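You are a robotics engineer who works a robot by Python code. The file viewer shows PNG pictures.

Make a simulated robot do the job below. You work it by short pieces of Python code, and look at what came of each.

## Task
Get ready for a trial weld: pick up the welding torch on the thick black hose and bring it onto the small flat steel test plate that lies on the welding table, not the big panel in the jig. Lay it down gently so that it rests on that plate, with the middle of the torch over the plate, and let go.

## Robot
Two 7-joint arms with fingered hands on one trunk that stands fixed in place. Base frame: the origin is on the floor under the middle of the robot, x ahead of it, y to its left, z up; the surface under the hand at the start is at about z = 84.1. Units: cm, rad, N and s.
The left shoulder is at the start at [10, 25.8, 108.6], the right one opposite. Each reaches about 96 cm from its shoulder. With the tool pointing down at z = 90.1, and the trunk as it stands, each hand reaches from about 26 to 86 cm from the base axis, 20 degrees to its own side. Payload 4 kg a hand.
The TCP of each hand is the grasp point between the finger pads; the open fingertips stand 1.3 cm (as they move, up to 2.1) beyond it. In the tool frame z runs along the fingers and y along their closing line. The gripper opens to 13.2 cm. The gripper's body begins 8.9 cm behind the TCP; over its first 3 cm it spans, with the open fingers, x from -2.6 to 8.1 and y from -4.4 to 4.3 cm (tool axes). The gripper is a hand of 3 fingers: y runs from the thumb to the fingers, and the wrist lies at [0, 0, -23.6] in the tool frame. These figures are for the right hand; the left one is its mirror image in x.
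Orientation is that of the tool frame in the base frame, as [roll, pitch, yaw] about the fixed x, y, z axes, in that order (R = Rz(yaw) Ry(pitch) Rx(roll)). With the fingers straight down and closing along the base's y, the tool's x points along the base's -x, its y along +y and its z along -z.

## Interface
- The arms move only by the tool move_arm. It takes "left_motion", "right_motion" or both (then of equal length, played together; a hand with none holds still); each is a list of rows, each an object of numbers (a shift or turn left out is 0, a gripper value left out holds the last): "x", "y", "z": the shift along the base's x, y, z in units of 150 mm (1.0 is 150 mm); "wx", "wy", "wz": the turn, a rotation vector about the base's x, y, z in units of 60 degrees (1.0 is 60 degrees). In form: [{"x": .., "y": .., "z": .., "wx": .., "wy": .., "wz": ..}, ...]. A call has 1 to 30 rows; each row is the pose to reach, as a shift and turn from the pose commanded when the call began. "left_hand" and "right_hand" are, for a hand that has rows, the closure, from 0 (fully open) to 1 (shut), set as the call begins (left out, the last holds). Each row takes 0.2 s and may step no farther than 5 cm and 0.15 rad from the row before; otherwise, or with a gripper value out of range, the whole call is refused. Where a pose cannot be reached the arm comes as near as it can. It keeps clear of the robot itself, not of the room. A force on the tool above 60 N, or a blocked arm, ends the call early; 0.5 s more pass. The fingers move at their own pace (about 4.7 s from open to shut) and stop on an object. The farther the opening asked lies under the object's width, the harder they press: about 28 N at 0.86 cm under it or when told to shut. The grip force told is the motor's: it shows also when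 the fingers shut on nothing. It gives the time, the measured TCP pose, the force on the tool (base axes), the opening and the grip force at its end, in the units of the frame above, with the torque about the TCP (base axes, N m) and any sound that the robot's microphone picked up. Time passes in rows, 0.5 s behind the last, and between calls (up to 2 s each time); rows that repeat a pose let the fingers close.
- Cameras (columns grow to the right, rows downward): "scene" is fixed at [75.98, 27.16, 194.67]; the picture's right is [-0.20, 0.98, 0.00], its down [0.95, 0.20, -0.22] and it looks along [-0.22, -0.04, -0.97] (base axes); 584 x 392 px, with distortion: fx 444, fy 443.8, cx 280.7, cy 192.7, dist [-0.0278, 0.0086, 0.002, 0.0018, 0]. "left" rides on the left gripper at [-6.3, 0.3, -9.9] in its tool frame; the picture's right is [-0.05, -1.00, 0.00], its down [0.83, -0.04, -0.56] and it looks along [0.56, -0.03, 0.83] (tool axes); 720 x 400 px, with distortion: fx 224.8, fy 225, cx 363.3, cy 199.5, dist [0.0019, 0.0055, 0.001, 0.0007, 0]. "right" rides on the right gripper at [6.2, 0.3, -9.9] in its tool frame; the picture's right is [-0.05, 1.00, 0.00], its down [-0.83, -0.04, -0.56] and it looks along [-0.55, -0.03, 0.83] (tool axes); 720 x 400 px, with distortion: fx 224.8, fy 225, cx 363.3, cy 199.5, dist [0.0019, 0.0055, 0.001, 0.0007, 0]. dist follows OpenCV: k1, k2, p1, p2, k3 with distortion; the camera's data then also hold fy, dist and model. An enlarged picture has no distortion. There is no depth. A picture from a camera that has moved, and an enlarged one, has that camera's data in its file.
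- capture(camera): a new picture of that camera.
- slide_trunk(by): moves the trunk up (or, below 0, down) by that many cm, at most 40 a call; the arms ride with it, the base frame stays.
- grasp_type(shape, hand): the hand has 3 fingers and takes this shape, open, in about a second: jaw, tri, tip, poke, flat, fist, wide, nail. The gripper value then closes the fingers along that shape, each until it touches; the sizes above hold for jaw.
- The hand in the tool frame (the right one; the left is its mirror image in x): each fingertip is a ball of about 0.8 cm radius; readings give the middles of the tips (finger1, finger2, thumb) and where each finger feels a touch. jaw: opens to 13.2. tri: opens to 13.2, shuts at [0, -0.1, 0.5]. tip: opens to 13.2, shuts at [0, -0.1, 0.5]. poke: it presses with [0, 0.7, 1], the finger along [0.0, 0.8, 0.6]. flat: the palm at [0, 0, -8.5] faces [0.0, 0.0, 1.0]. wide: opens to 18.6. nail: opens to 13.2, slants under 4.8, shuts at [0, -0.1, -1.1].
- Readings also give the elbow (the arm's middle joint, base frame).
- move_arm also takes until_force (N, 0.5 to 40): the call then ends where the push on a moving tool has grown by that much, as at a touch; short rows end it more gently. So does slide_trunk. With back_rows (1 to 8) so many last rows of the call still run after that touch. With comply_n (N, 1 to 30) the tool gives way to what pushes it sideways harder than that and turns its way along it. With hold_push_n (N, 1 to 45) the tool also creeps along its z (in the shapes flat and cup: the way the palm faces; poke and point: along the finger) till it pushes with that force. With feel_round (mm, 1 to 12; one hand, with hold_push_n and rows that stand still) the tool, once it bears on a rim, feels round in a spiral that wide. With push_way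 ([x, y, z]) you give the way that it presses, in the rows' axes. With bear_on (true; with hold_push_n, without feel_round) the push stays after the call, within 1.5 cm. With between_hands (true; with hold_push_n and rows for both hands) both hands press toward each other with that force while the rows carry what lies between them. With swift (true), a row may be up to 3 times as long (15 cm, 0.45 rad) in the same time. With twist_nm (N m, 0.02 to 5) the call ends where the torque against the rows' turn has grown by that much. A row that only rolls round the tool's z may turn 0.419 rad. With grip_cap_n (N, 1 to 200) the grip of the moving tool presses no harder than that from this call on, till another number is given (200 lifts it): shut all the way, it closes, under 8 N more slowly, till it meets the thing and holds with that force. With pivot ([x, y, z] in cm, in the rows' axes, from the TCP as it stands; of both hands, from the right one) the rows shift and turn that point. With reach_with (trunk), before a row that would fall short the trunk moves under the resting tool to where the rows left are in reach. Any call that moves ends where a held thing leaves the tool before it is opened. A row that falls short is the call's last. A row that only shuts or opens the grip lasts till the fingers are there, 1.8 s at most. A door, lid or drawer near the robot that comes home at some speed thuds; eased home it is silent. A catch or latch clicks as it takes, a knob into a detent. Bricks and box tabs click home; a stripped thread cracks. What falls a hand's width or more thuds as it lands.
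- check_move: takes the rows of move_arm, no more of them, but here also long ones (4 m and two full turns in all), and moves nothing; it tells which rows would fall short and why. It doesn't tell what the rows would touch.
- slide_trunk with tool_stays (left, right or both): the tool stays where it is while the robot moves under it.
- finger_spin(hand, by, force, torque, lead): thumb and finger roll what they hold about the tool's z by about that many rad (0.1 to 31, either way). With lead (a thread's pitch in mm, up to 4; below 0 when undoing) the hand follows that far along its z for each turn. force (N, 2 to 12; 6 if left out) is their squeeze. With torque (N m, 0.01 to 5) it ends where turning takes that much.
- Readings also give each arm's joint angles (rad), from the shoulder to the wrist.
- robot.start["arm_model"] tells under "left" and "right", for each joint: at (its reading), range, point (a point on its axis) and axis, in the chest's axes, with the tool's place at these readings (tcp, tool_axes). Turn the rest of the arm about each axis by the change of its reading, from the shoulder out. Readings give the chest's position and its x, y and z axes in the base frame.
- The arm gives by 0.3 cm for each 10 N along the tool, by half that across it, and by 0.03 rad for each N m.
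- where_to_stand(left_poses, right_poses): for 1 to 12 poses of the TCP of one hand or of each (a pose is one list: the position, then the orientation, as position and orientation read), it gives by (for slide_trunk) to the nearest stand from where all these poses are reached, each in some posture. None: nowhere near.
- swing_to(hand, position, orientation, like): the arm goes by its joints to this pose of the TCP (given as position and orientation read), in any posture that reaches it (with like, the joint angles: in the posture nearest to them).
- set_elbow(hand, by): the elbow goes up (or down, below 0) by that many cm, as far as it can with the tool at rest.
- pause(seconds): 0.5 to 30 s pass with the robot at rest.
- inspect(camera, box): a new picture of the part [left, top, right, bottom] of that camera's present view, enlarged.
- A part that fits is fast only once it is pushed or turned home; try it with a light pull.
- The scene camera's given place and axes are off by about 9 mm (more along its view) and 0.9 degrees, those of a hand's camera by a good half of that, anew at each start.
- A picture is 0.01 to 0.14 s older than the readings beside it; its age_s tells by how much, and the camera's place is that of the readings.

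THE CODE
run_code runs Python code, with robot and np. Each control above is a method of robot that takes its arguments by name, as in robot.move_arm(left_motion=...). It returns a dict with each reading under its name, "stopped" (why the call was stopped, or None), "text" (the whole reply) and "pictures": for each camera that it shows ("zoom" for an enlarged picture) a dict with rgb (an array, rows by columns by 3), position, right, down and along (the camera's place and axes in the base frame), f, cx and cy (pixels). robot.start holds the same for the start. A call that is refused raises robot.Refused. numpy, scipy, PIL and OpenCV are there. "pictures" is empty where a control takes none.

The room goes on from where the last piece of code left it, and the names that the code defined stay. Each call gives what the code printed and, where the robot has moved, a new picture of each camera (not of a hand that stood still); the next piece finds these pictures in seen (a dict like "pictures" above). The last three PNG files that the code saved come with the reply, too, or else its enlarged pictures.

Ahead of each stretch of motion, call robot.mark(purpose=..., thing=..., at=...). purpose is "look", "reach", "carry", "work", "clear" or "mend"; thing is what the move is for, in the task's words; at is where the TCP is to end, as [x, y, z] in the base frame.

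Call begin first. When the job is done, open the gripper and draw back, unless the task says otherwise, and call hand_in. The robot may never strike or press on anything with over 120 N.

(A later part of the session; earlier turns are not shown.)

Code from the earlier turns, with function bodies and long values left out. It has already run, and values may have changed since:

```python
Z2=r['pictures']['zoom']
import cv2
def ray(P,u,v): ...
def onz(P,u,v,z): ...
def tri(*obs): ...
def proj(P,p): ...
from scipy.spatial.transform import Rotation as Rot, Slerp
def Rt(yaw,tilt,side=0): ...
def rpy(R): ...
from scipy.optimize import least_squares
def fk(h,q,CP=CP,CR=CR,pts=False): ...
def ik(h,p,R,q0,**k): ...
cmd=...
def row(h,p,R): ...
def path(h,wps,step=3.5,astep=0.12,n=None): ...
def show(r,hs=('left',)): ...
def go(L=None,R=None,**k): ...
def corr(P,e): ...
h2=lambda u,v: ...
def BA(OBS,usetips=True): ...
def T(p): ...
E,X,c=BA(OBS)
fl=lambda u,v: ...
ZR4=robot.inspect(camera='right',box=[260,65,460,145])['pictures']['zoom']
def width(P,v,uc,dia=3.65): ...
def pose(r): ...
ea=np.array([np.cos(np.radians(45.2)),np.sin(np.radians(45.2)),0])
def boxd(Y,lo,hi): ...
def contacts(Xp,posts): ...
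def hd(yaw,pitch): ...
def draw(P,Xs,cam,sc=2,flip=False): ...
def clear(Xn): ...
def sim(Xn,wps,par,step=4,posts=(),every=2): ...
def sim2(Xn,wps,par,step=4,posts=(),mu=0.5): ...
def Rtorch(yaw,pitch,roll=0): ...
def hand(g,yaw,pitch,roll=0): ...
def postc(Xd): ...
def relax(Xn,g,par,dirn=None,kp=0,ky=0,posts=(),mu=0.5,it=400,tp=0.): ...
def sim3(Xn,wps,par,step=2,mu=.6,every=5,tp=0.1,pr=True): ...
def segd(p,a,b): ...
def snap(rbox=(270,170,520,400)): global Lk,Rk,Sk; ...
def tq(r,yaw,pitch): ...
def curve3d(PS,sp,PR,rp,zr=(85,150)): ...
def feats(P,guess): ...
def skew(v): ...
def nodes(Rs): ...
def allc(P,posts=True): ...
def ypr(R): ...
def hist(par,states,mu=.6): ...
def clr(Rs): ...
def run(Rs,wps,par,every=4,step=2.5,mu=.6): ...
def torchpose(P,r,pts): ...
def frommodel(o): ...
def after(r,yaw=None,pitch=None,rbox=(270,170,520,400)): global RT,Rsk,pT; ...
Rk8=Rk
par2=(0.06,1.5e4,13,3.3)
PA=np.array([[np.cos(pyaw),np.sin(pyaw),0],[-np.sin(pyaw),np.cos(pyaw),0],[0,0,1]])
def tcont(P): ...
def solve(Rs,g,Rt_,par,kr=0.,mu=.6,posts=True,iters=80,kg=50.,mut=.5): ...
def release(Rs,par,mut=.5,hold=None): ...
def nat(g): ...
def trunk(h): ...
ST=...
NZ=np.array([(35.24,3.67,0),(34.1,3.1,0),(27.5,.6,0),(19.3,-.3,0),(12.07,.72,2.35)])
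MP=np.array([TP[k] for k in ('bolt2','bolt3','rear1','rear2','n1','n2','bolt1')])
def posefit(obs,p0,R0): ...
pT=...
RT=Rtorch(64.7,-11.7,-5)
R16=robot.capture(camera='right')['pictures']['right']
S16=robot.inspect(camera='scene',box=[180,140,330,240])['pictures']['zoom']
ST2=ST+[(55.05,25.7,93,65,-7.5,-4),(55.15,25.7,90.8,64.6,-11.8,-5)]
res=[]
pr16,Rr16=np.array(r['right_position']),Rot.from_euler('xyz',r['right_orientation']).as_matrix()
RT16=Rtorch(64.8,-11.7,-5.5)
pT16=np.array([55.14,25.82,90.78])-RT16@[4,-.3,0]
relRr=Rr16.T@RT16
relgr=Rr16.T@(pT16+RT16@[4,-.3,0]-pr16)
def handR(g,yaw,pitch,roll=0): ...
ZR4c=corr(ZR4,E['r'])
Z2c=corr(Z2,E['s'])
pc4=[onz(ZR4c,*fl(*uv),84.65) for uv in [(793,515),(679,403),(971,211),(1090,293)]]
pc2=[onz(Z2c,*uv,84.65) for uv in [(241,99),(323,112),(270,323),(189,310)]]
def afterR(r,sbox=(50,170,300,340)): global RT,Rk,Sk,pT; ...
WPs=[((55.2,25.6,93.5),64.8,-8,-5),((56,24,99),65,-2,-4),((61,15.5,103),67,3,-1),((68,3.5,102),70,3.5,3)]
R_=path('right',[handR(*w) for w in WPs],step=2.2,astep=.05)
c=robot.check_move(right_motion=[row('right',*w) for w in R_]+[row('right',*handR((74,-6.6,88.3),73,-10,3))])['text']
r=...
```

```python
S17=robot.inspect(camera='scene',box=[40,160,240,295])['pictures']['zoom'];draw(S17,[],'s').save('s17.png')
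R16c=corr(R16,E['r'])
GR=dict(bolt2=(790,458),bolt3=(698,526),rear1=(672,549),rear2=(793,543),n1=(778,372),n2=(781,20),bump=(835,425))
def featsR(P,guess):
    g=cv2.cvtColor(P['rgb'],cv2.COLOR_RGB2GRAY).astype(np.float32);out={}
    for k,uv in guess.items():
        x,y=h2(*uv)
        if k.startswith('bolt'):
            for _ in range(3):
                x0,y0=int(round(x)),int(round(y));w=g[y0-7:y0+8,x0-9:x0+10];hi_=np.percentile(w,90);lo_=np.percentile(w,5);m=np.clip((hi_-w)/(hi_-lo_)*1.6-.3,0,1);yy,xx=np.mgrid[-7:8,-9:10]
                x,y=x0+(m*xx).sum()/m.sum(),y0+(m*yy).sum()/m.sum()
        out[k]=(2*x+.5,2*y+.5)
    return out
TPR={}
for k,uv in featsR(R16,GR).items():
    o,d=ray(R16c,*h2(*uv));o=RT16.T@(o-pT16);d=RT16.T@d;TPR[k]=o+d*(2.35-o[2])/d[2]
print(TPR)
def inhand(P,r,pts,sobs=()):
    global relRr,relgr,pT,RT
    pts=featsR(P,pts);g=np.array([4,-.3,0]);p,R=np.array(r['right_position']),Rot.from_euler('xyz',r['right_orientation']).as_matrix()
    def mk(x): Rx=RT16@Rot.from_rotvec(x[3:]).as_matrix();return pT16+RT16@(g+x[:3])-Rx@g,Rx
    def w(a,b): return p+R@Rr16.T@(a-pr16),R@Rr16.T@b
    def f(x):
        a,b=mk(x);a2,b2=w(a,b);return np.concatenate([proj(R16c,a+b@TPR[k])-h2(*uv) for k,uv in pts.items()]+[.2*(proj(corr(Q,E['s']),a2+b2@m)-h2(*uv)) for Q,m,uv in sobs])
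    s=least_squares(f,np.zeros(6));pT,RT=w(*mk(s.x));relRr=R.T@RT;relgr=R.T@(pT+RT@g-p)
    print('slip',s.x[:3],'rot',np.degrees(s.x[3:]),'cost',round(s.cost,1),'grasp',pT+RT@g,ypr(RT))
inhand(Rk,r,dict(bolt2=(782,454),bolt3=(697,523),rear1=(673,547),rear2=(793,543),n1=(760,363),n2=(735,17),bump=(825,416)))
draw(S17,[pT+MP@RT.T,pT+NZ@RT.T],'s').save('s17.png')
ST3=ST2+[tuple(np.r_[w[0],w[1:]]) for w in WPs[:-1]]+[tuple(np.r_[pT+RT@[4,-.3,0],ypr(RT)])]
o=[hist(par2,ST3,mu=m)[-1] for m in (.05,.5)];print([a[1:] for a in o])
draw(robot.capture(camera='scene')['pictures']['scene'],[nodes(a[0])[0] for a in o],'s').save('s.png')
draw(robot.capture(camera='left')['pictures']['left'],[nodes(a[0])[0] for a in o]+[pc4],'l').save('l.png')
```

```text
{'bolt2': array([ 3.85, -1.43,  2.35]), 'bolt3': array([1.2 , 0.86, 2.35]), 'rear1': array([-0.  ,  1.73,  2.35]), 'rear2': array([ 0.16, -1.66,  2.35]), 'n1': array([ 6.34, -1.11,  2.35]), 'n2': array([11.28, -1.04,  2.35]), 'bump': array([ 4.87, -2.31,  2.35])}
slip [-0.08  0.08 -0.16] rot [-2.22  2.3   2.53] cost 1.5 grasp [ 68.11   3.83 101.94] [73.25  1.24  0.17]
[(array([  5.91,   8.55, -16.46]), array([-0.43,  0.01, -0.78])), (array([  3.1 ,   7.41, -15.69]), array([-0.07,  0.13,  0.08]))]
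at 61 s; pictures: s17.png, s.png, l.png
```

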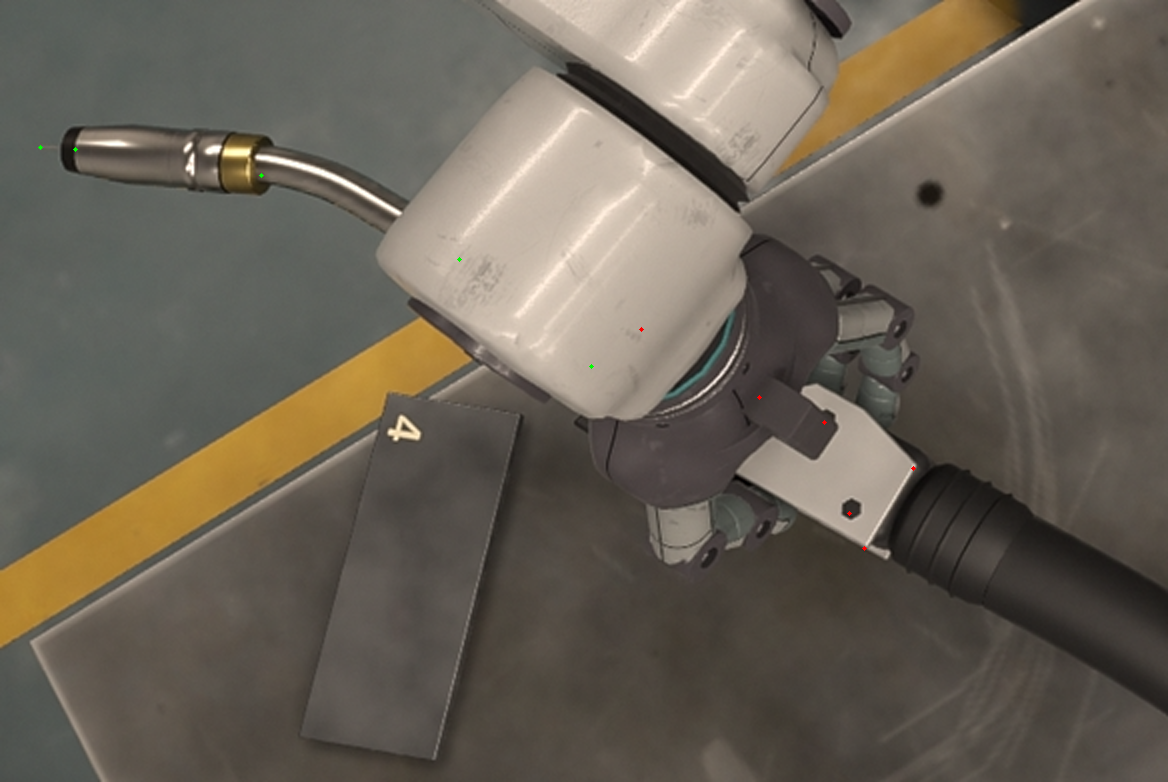

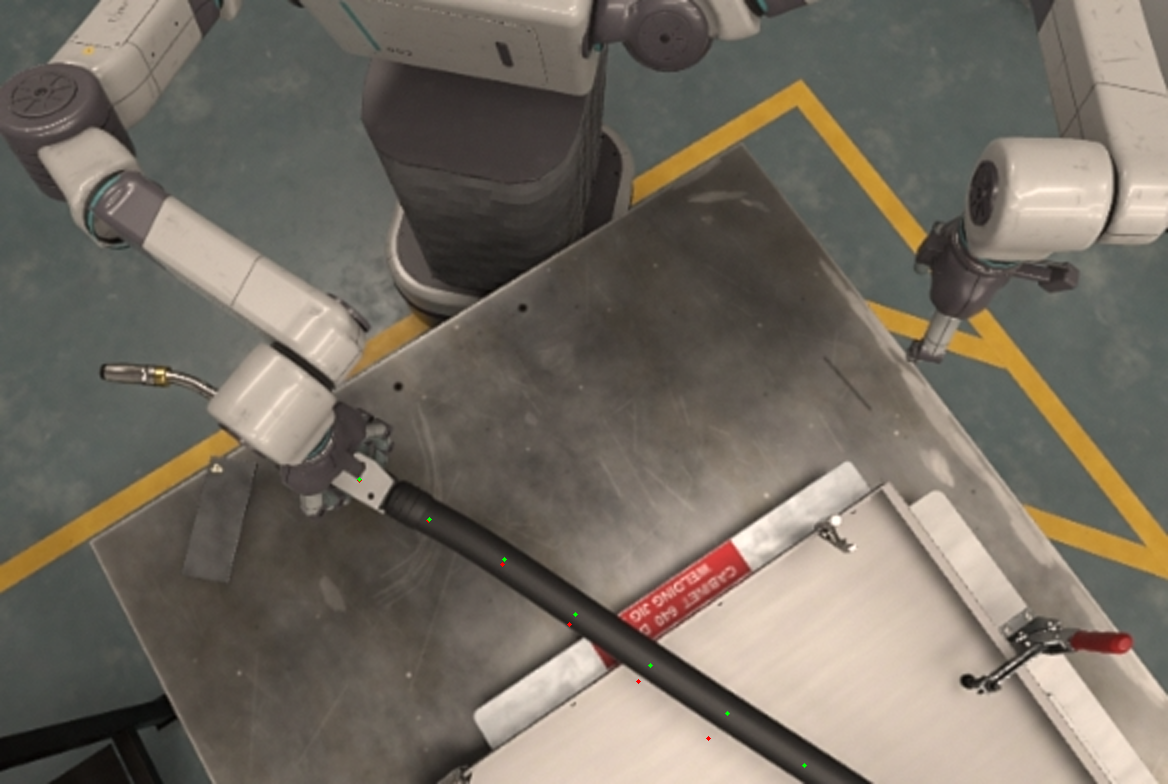

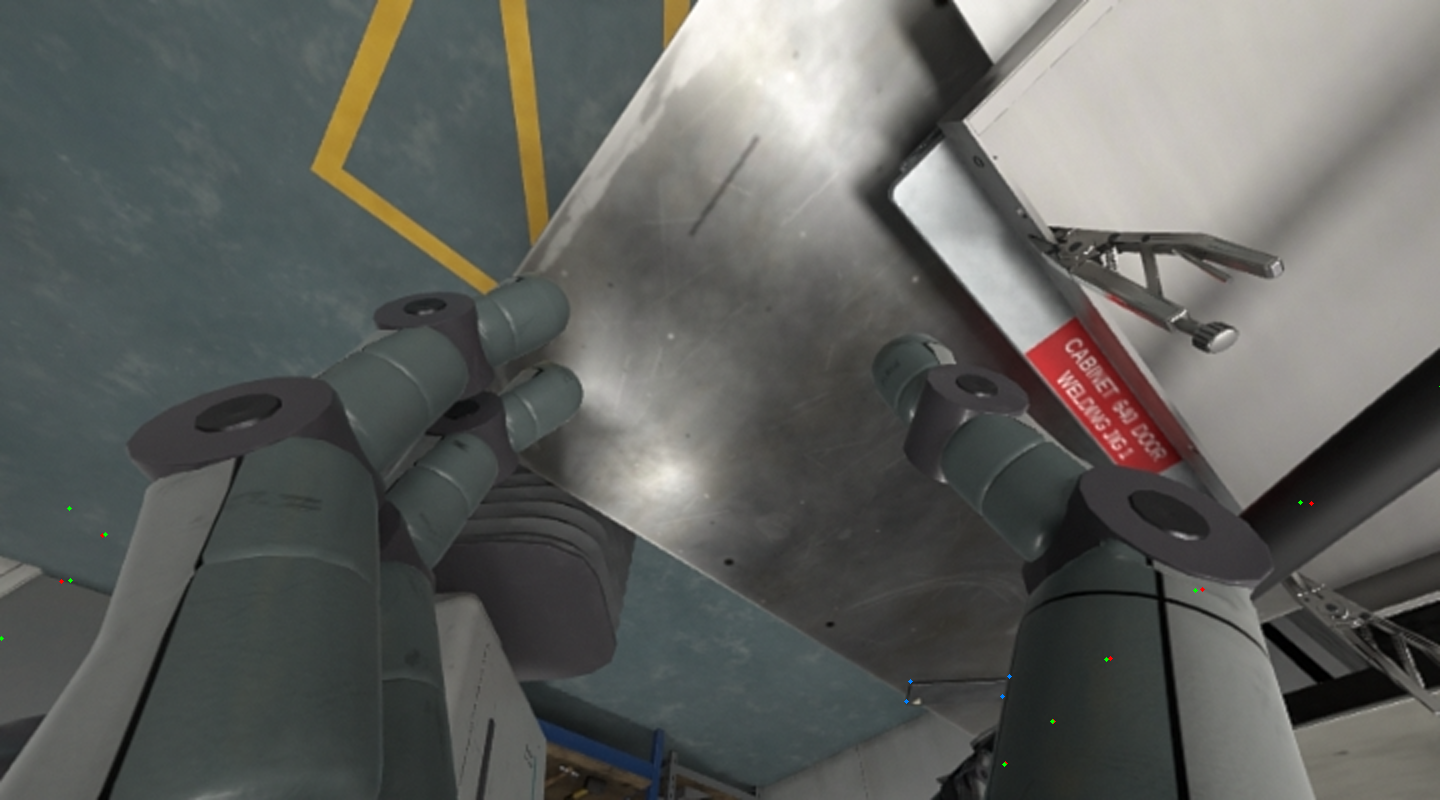

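```python
relRr=Rr16.T@RT16@Rot.from_rotvec(np.radians([-1.5,2.0,.7])).as_matrix()
WPs=[((73,-6,100),79.5,-1,-2),((74.8,-13,97.5),82,-2.5,-2),((75.3,-7.2,93),82,-5.5,-2)]
R_=path('right',[handR(*w) for w in WPs],step=2.0,astep=.04)
c=robot.check_move(right_motion=[row('right',*w) for w in R_]+[row('right',*handR((75.3,-7,88),82,-9,-2))])['text'];print(len(R_),c)
if c.startswith('every'):
    robot.mark(purpose='carry',thing='welding torch',at=list(map(float,R_[-1][0])))
    r=go(R=R_);afterR(r,(20,190,220,325));r18=r
    ZLk=robot.inspect(camera='left',box=[420,310,540,385])['pictures']['zoom'];draw(ZLk,[pc4],'l',flip=True).save('l.png')
```

```text
17 every row is in reach
right fingertips at the last pose, as now bent (base frame): [[72.5, -8.0, 87.7], [72.8, -5.7, 88.4], [77.4, -7.6, 88.1]]
t 65.1 stopped None
right position=[74.99, -7.64, 93.48] orientation=[3.138, 0.227, -1.724] contact_force=[-1.4, -3.8, -13.5] wrist_torque=[0.03, -0.1, 0.31] grip_width=3.17 gripper_force=27.8 joint angles=[1.953, 0.368, -1.506, 1.232, 1.751, -1.508, -2.117]
grasp [75.08 -7.46 93.06] [82.11 -5.47 -2.07] torque roll,pitch(up+),yaw [ 0.06 -0.03  0.32] [[1.02, 2.0, 0.53], [-1.25, 2.09, 0.5], [0.04, -1.83, 0.39]]
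at 65 s; pictures: scene, right, rk.png, sk.png, l.png
```

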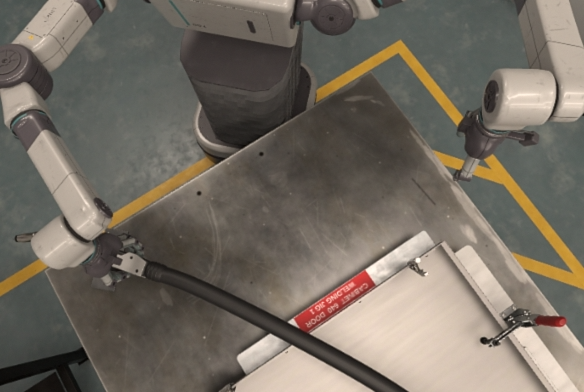

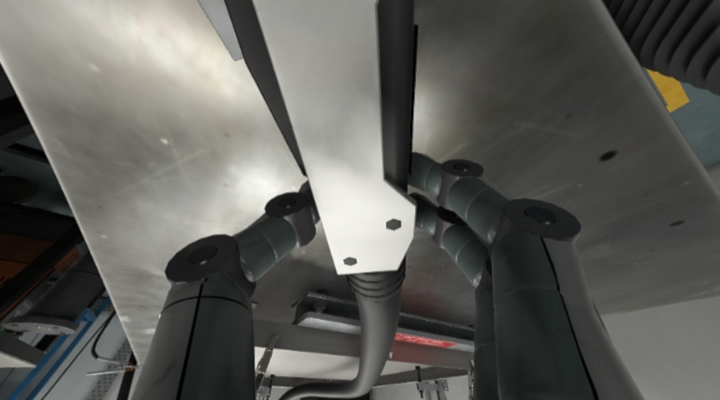

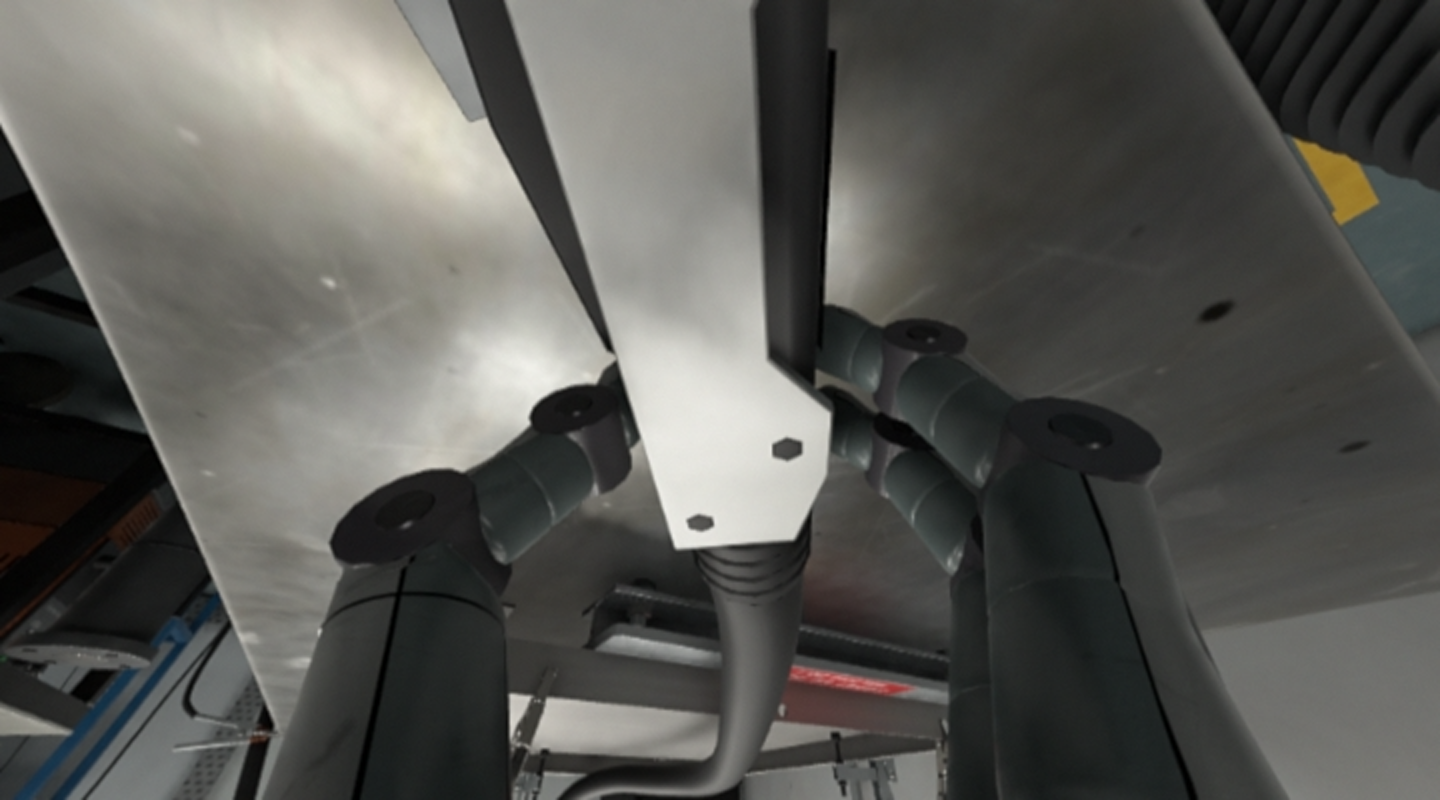

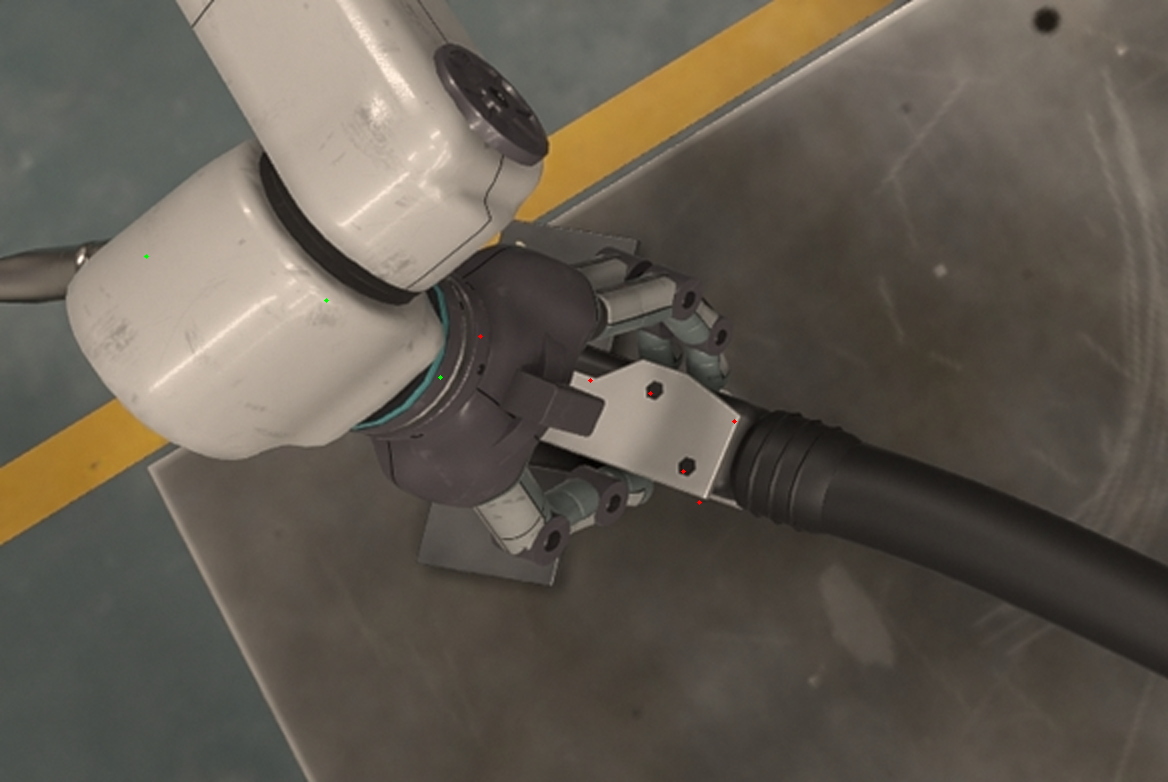

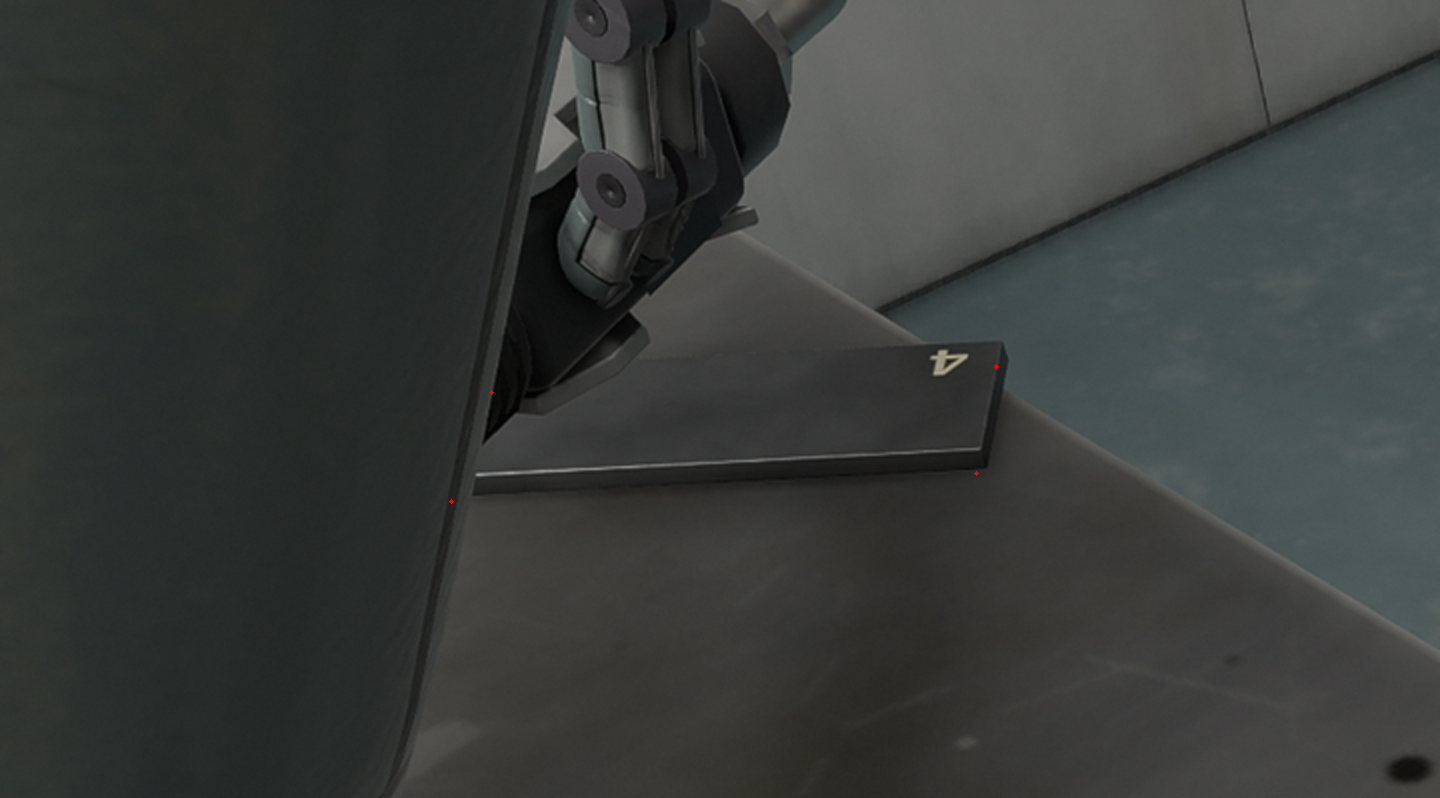

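```python
GR18=dict(bolt2=(787,449),bolt3=(700,522),rear1=(675,549),rear2=(794,540),n1=(769,357),n2=(751,10),bump=(830,411))
inhand(Rk,r,GR18)
Skc=corr(Sk,E['s'])
print('plate corners now',[onz(Skc,*h2(*uv),84.65) for uv in [(636,240),(550,586),(417,562)]],'right cam',onz(corr(Rk,E['r']),*h2(470,122),84.65))
for k,uv in (('bolt2',(654.5,390)),('bolt3',(686.5,466.5)),('rear1',(703,498)),('rear2',(739,418))):
    m=pT+RT@TPR[k];print(k,m,onz(Skc,*h2(*uv),m[2]))
Sf=robot.capture(camera='scene')['pictures']['scene'];Lf=robot.capture(camera='left')['pictures']['left']
draw(Sf,[],'s').save('s.png');draw(Lf,[],'l').save('l.png')
```

```text
slip [-0.06  0.07 -0.21] rot [0.27 2.95 1.87] cost 0.5 grasp [75.06 -7.48 93.01] [83.31 -6.41 -0.2 ]
plate corners now [array([ 67.48, -13.54,  84.65]), array([ 82.39, -12.85,  84.65]), array([ 82.61, -18.65,  84.65])] right cam [ 82.65 -12.72  84.65]
bolt2 [73.93 -7.45 95.37] [73.77 -7.17 95.37]
bolt3 [76.51 -5.11 95.65] [76.33 -5.03 95.65]
rear1 [77.52 -4.02 95.79] [77.35 -4.03 95.79]
rear2 [74.13 -3.79 95.78] [74.14 -3.53 95.78]
at 65 s; pictures: s.png, l.png
```

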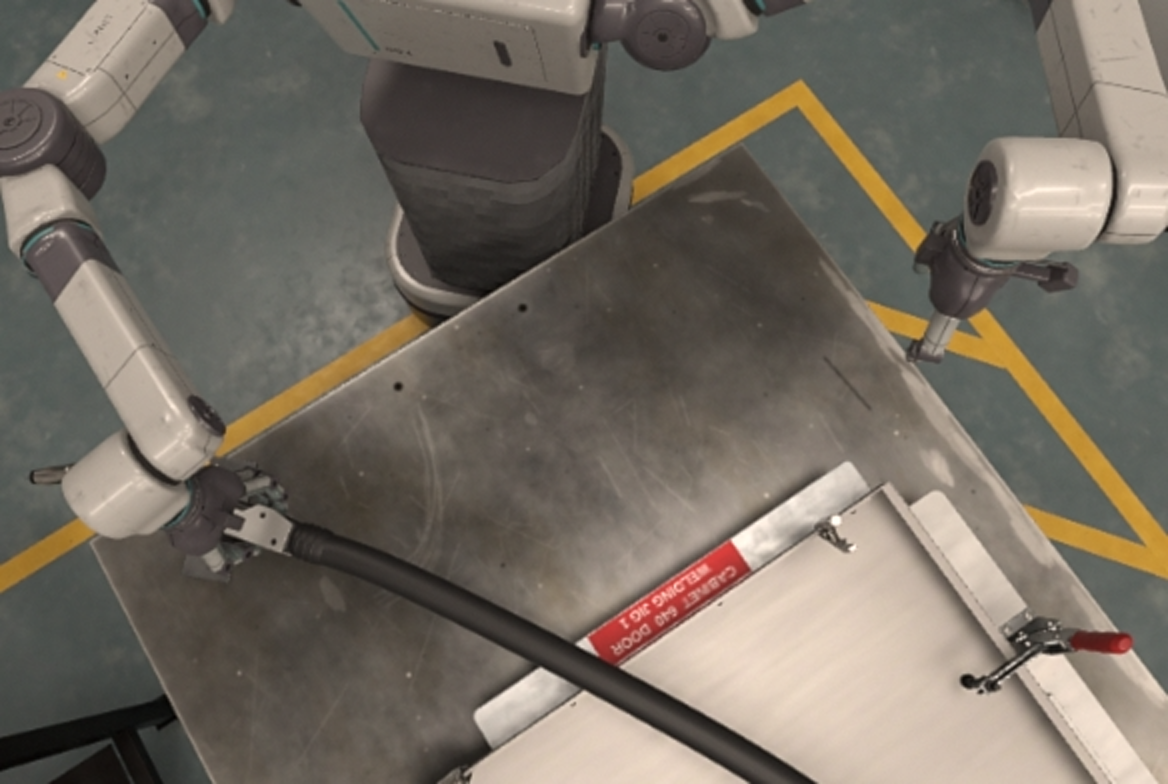

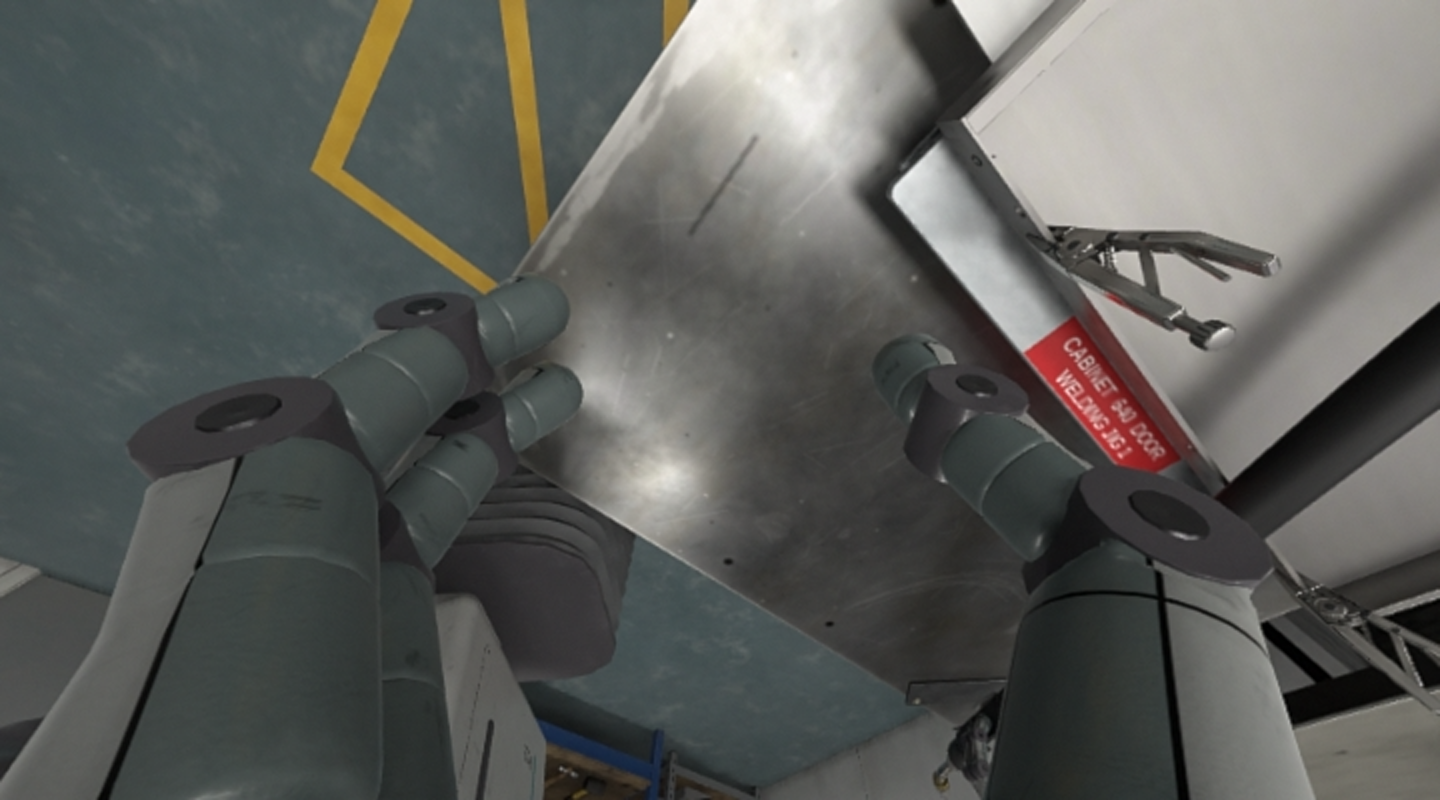

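```python
Sc,Lc=corr(Sf,E['s']),corr(Lf,E['l']);a_,b_=np.array(h2(1238,520)),np.array(h2(1440,355))
for uv in [(560,657),(600,678),(660,710)]:
    zz=np.arange(90,110,.1);z=zz[np.argmin([segd(proj(Lc,onz(Sc,*h2(*uv),z)),a_+(a_-b_),b_) for z in zz])];p=onz(Sc,*h2(*uv),z);print(p,p@ea)
relRr=Rr16.T@RT16@Rot.from_rotvec(np.radians([0,2.7,1.0])).as_matrix()
WPs=[((75.2,-7.0,91),85,-8.3,0),((75.15,-6.85,88.8),86,-10.8,0),((75.15,-6.85,87.3),86,-5.5,0)]
R_=path('right',[handR(*w) for w in WPs],step=.5,astep=.018)
c=robot.check_move(right_motion=[row('right',*w) for w in R_])['text'];print(len(R_),c)
if c.startswith('every'):
    robot.mark(purpose='carry',thing='welding torch',at=list(map(float,handR(*WPs[1])[0])))
    r=go(R=R_,until_force=12);afterR(r,(10,195,210,330));r19=r
    ZLk=robot.inspect(camera='left',box=[420,310,540,385])['pictures']['zoom'];draw(ZLk,[],'l',flip=True).save('l.png')
```

```text
[81.59 28.45 96.  ] 77.67849863919754
[82.78 33.04 96.2 ] 81.77566866197577
[84.61 39.82 96.4 ] 87.8742189284803
17 every row is in reach
right fingertips at the last pose, as now bent (base frame): [[72.3, -8.0, 87.1], [72.5, -5.6, 87.6], [77.3, -7.3, 87.5]]
t 68.2 stopped stopped in row 13 (right hand): the force on the tool changed by as much as was asked; the commanded pose now lies on the row's line, as far along as the tool got
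right position=[74.86, -7.21, 89.53] orientation=[-3.136, 0.286, -1.668] contact_force=[0.2, -0.4, -5.2] wrist_torque=[0.07, -0.09, -0.12] grip_width=3.22 gripper_force=28.0 joint angles=[1.868, 0.401, -1.491, 1.267, 1.724, -1.422, -2.182]
grasp [74.93 -7.02 89.07] [85.59 -9.53  0.04] torque roll,pitch(up+),yaw [ 0.1  -0.08 -0.1 ] [[1.01, 2.02, 0.51], [-1.26, 2.04, 0.43], [-0.03, -1.73, 0.38]]
at 68 s; pictures: scene, right, rk.png, sk.png, l.png
```

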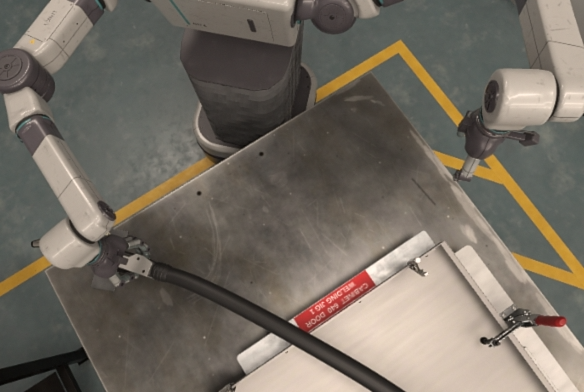

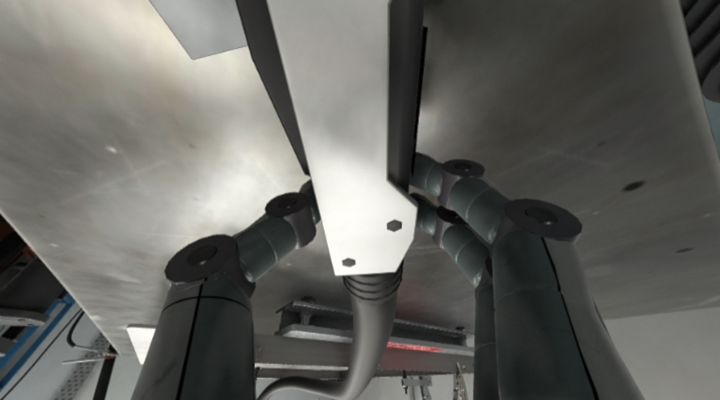

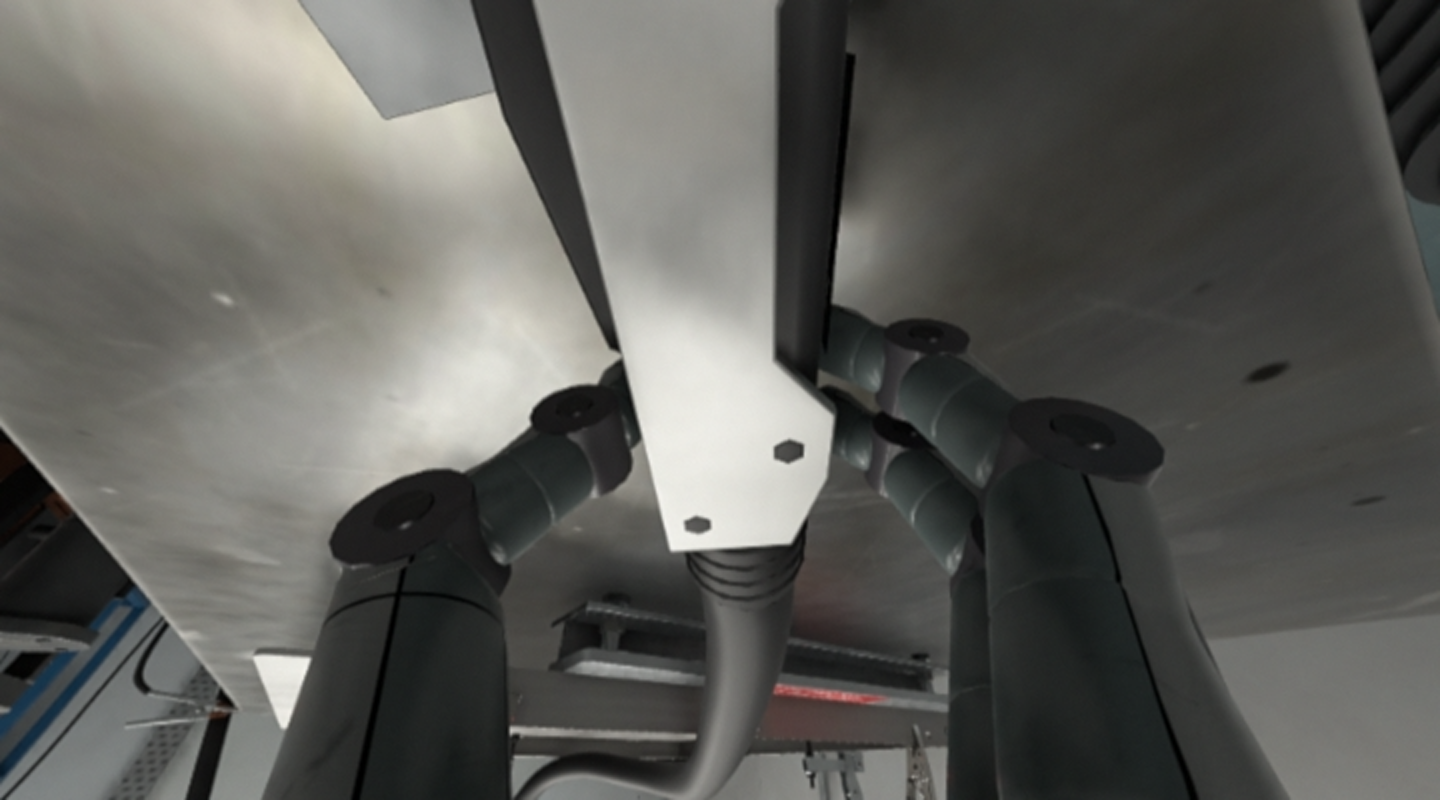

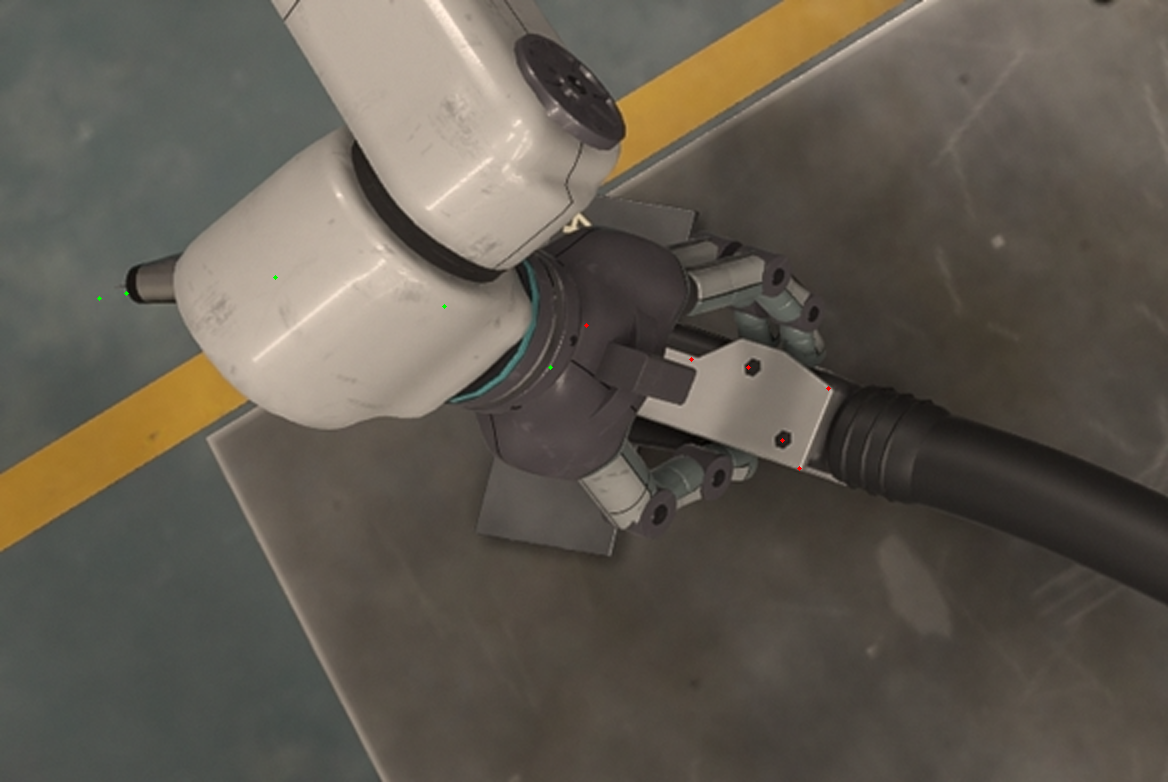

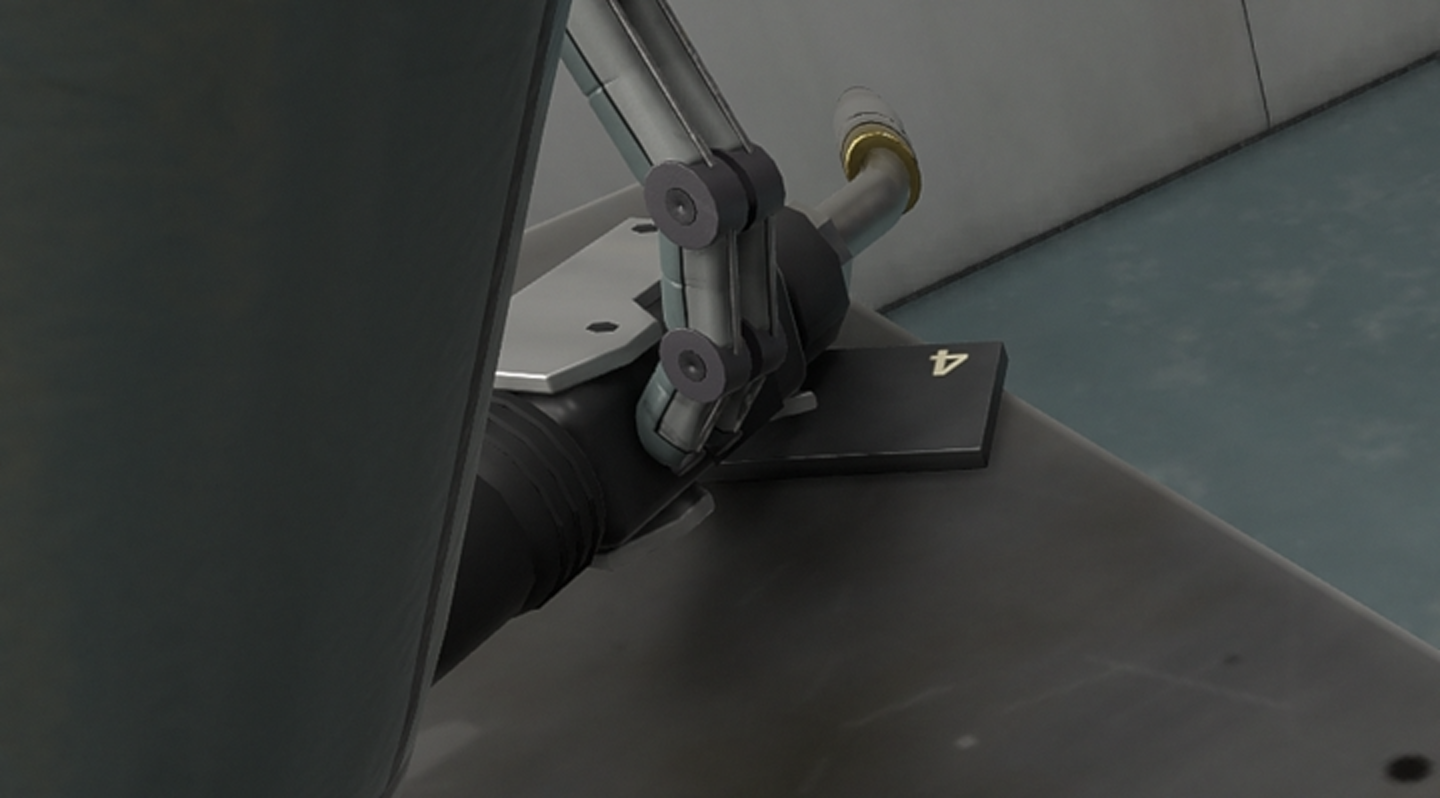

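```python
GR19=dict(bolt2=(789,451),bolt3=(697,524),rear1=(669,552),rear2=(792,543),n1=(776,359),n2=(776,8),bump=(834,412))
inhand(Rk,r,GR19)
g=pT+RT@[4,-.3,0];e=ypr(RT)
print('middle over plate',[PA@(pT+RT@np.array(m)-[75.06,-16.12,84.65]) for m in [(15.4,.65,0),(12.9,-.3,-2.1),(17,-.3,-1.83),(8,-.3,0)]])
R_=[handR(g-[0,0,.14*i],e[0]-.1*i,e[1]+.45*i,e[2]+.3*i) for i in range(1,6)]
robot.mark(purpose='carry',thing='welding torch',at=list(map(float,R_[-1][0])))
r=go(R=R_,until_force=5);afterR(r,(10,195,210,330));r20=r
ZLk=robot.inspect(camera='left',box=[420,310,540,385])['pictures']['zoom'];draw(ZLk,[],'l',flip=True).save('l.png')
```

```text
slip [-0.05  0.08 -0.14] rot [ 1.61  3.29 -0.14] cost 1.0 grasp [74.94 -7.04 89.14] [ 84.48 -10.12   1.5 ]
middle over plate [array([-0.37, -2.17,  2.51]), array([-0.83,  0.77,  0.86]), array([-1.45, -3.27,  0.41]), array([-0.22,  5.18,  3.79])]
t 69.7 stopped stopped in row 5 (right hand): the force on the tool changed by as much as was asked; the commanded pose now lies on the row's line, as far along as the tool got
right position=[74.81, -7.23, 89.51] orientation=[-3.122, 0.251, -1.672] contact_force=[0.3, 2.1, -5.4] wrist_torque=[0.14, -0.05, -0.09] grip_width=3.21 gripper_force=28.2 joint angles=[1.876, 0.393, -1.503, 1.278, 1.698, -1.435, -2.155]
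grasp [74.9  -7.07 89.12] [84.16 -8.12  2.28] torque roll,pitch(up+),yaw [ 0.05 -0.14 -0.09] [[1.13, 2.03, 0.45], [-1.19, 2.01, 0.53], [0.01, -1.78, 0.39]]
at 70 s; pictures: scene, rk.png, sk.png, l.png
```

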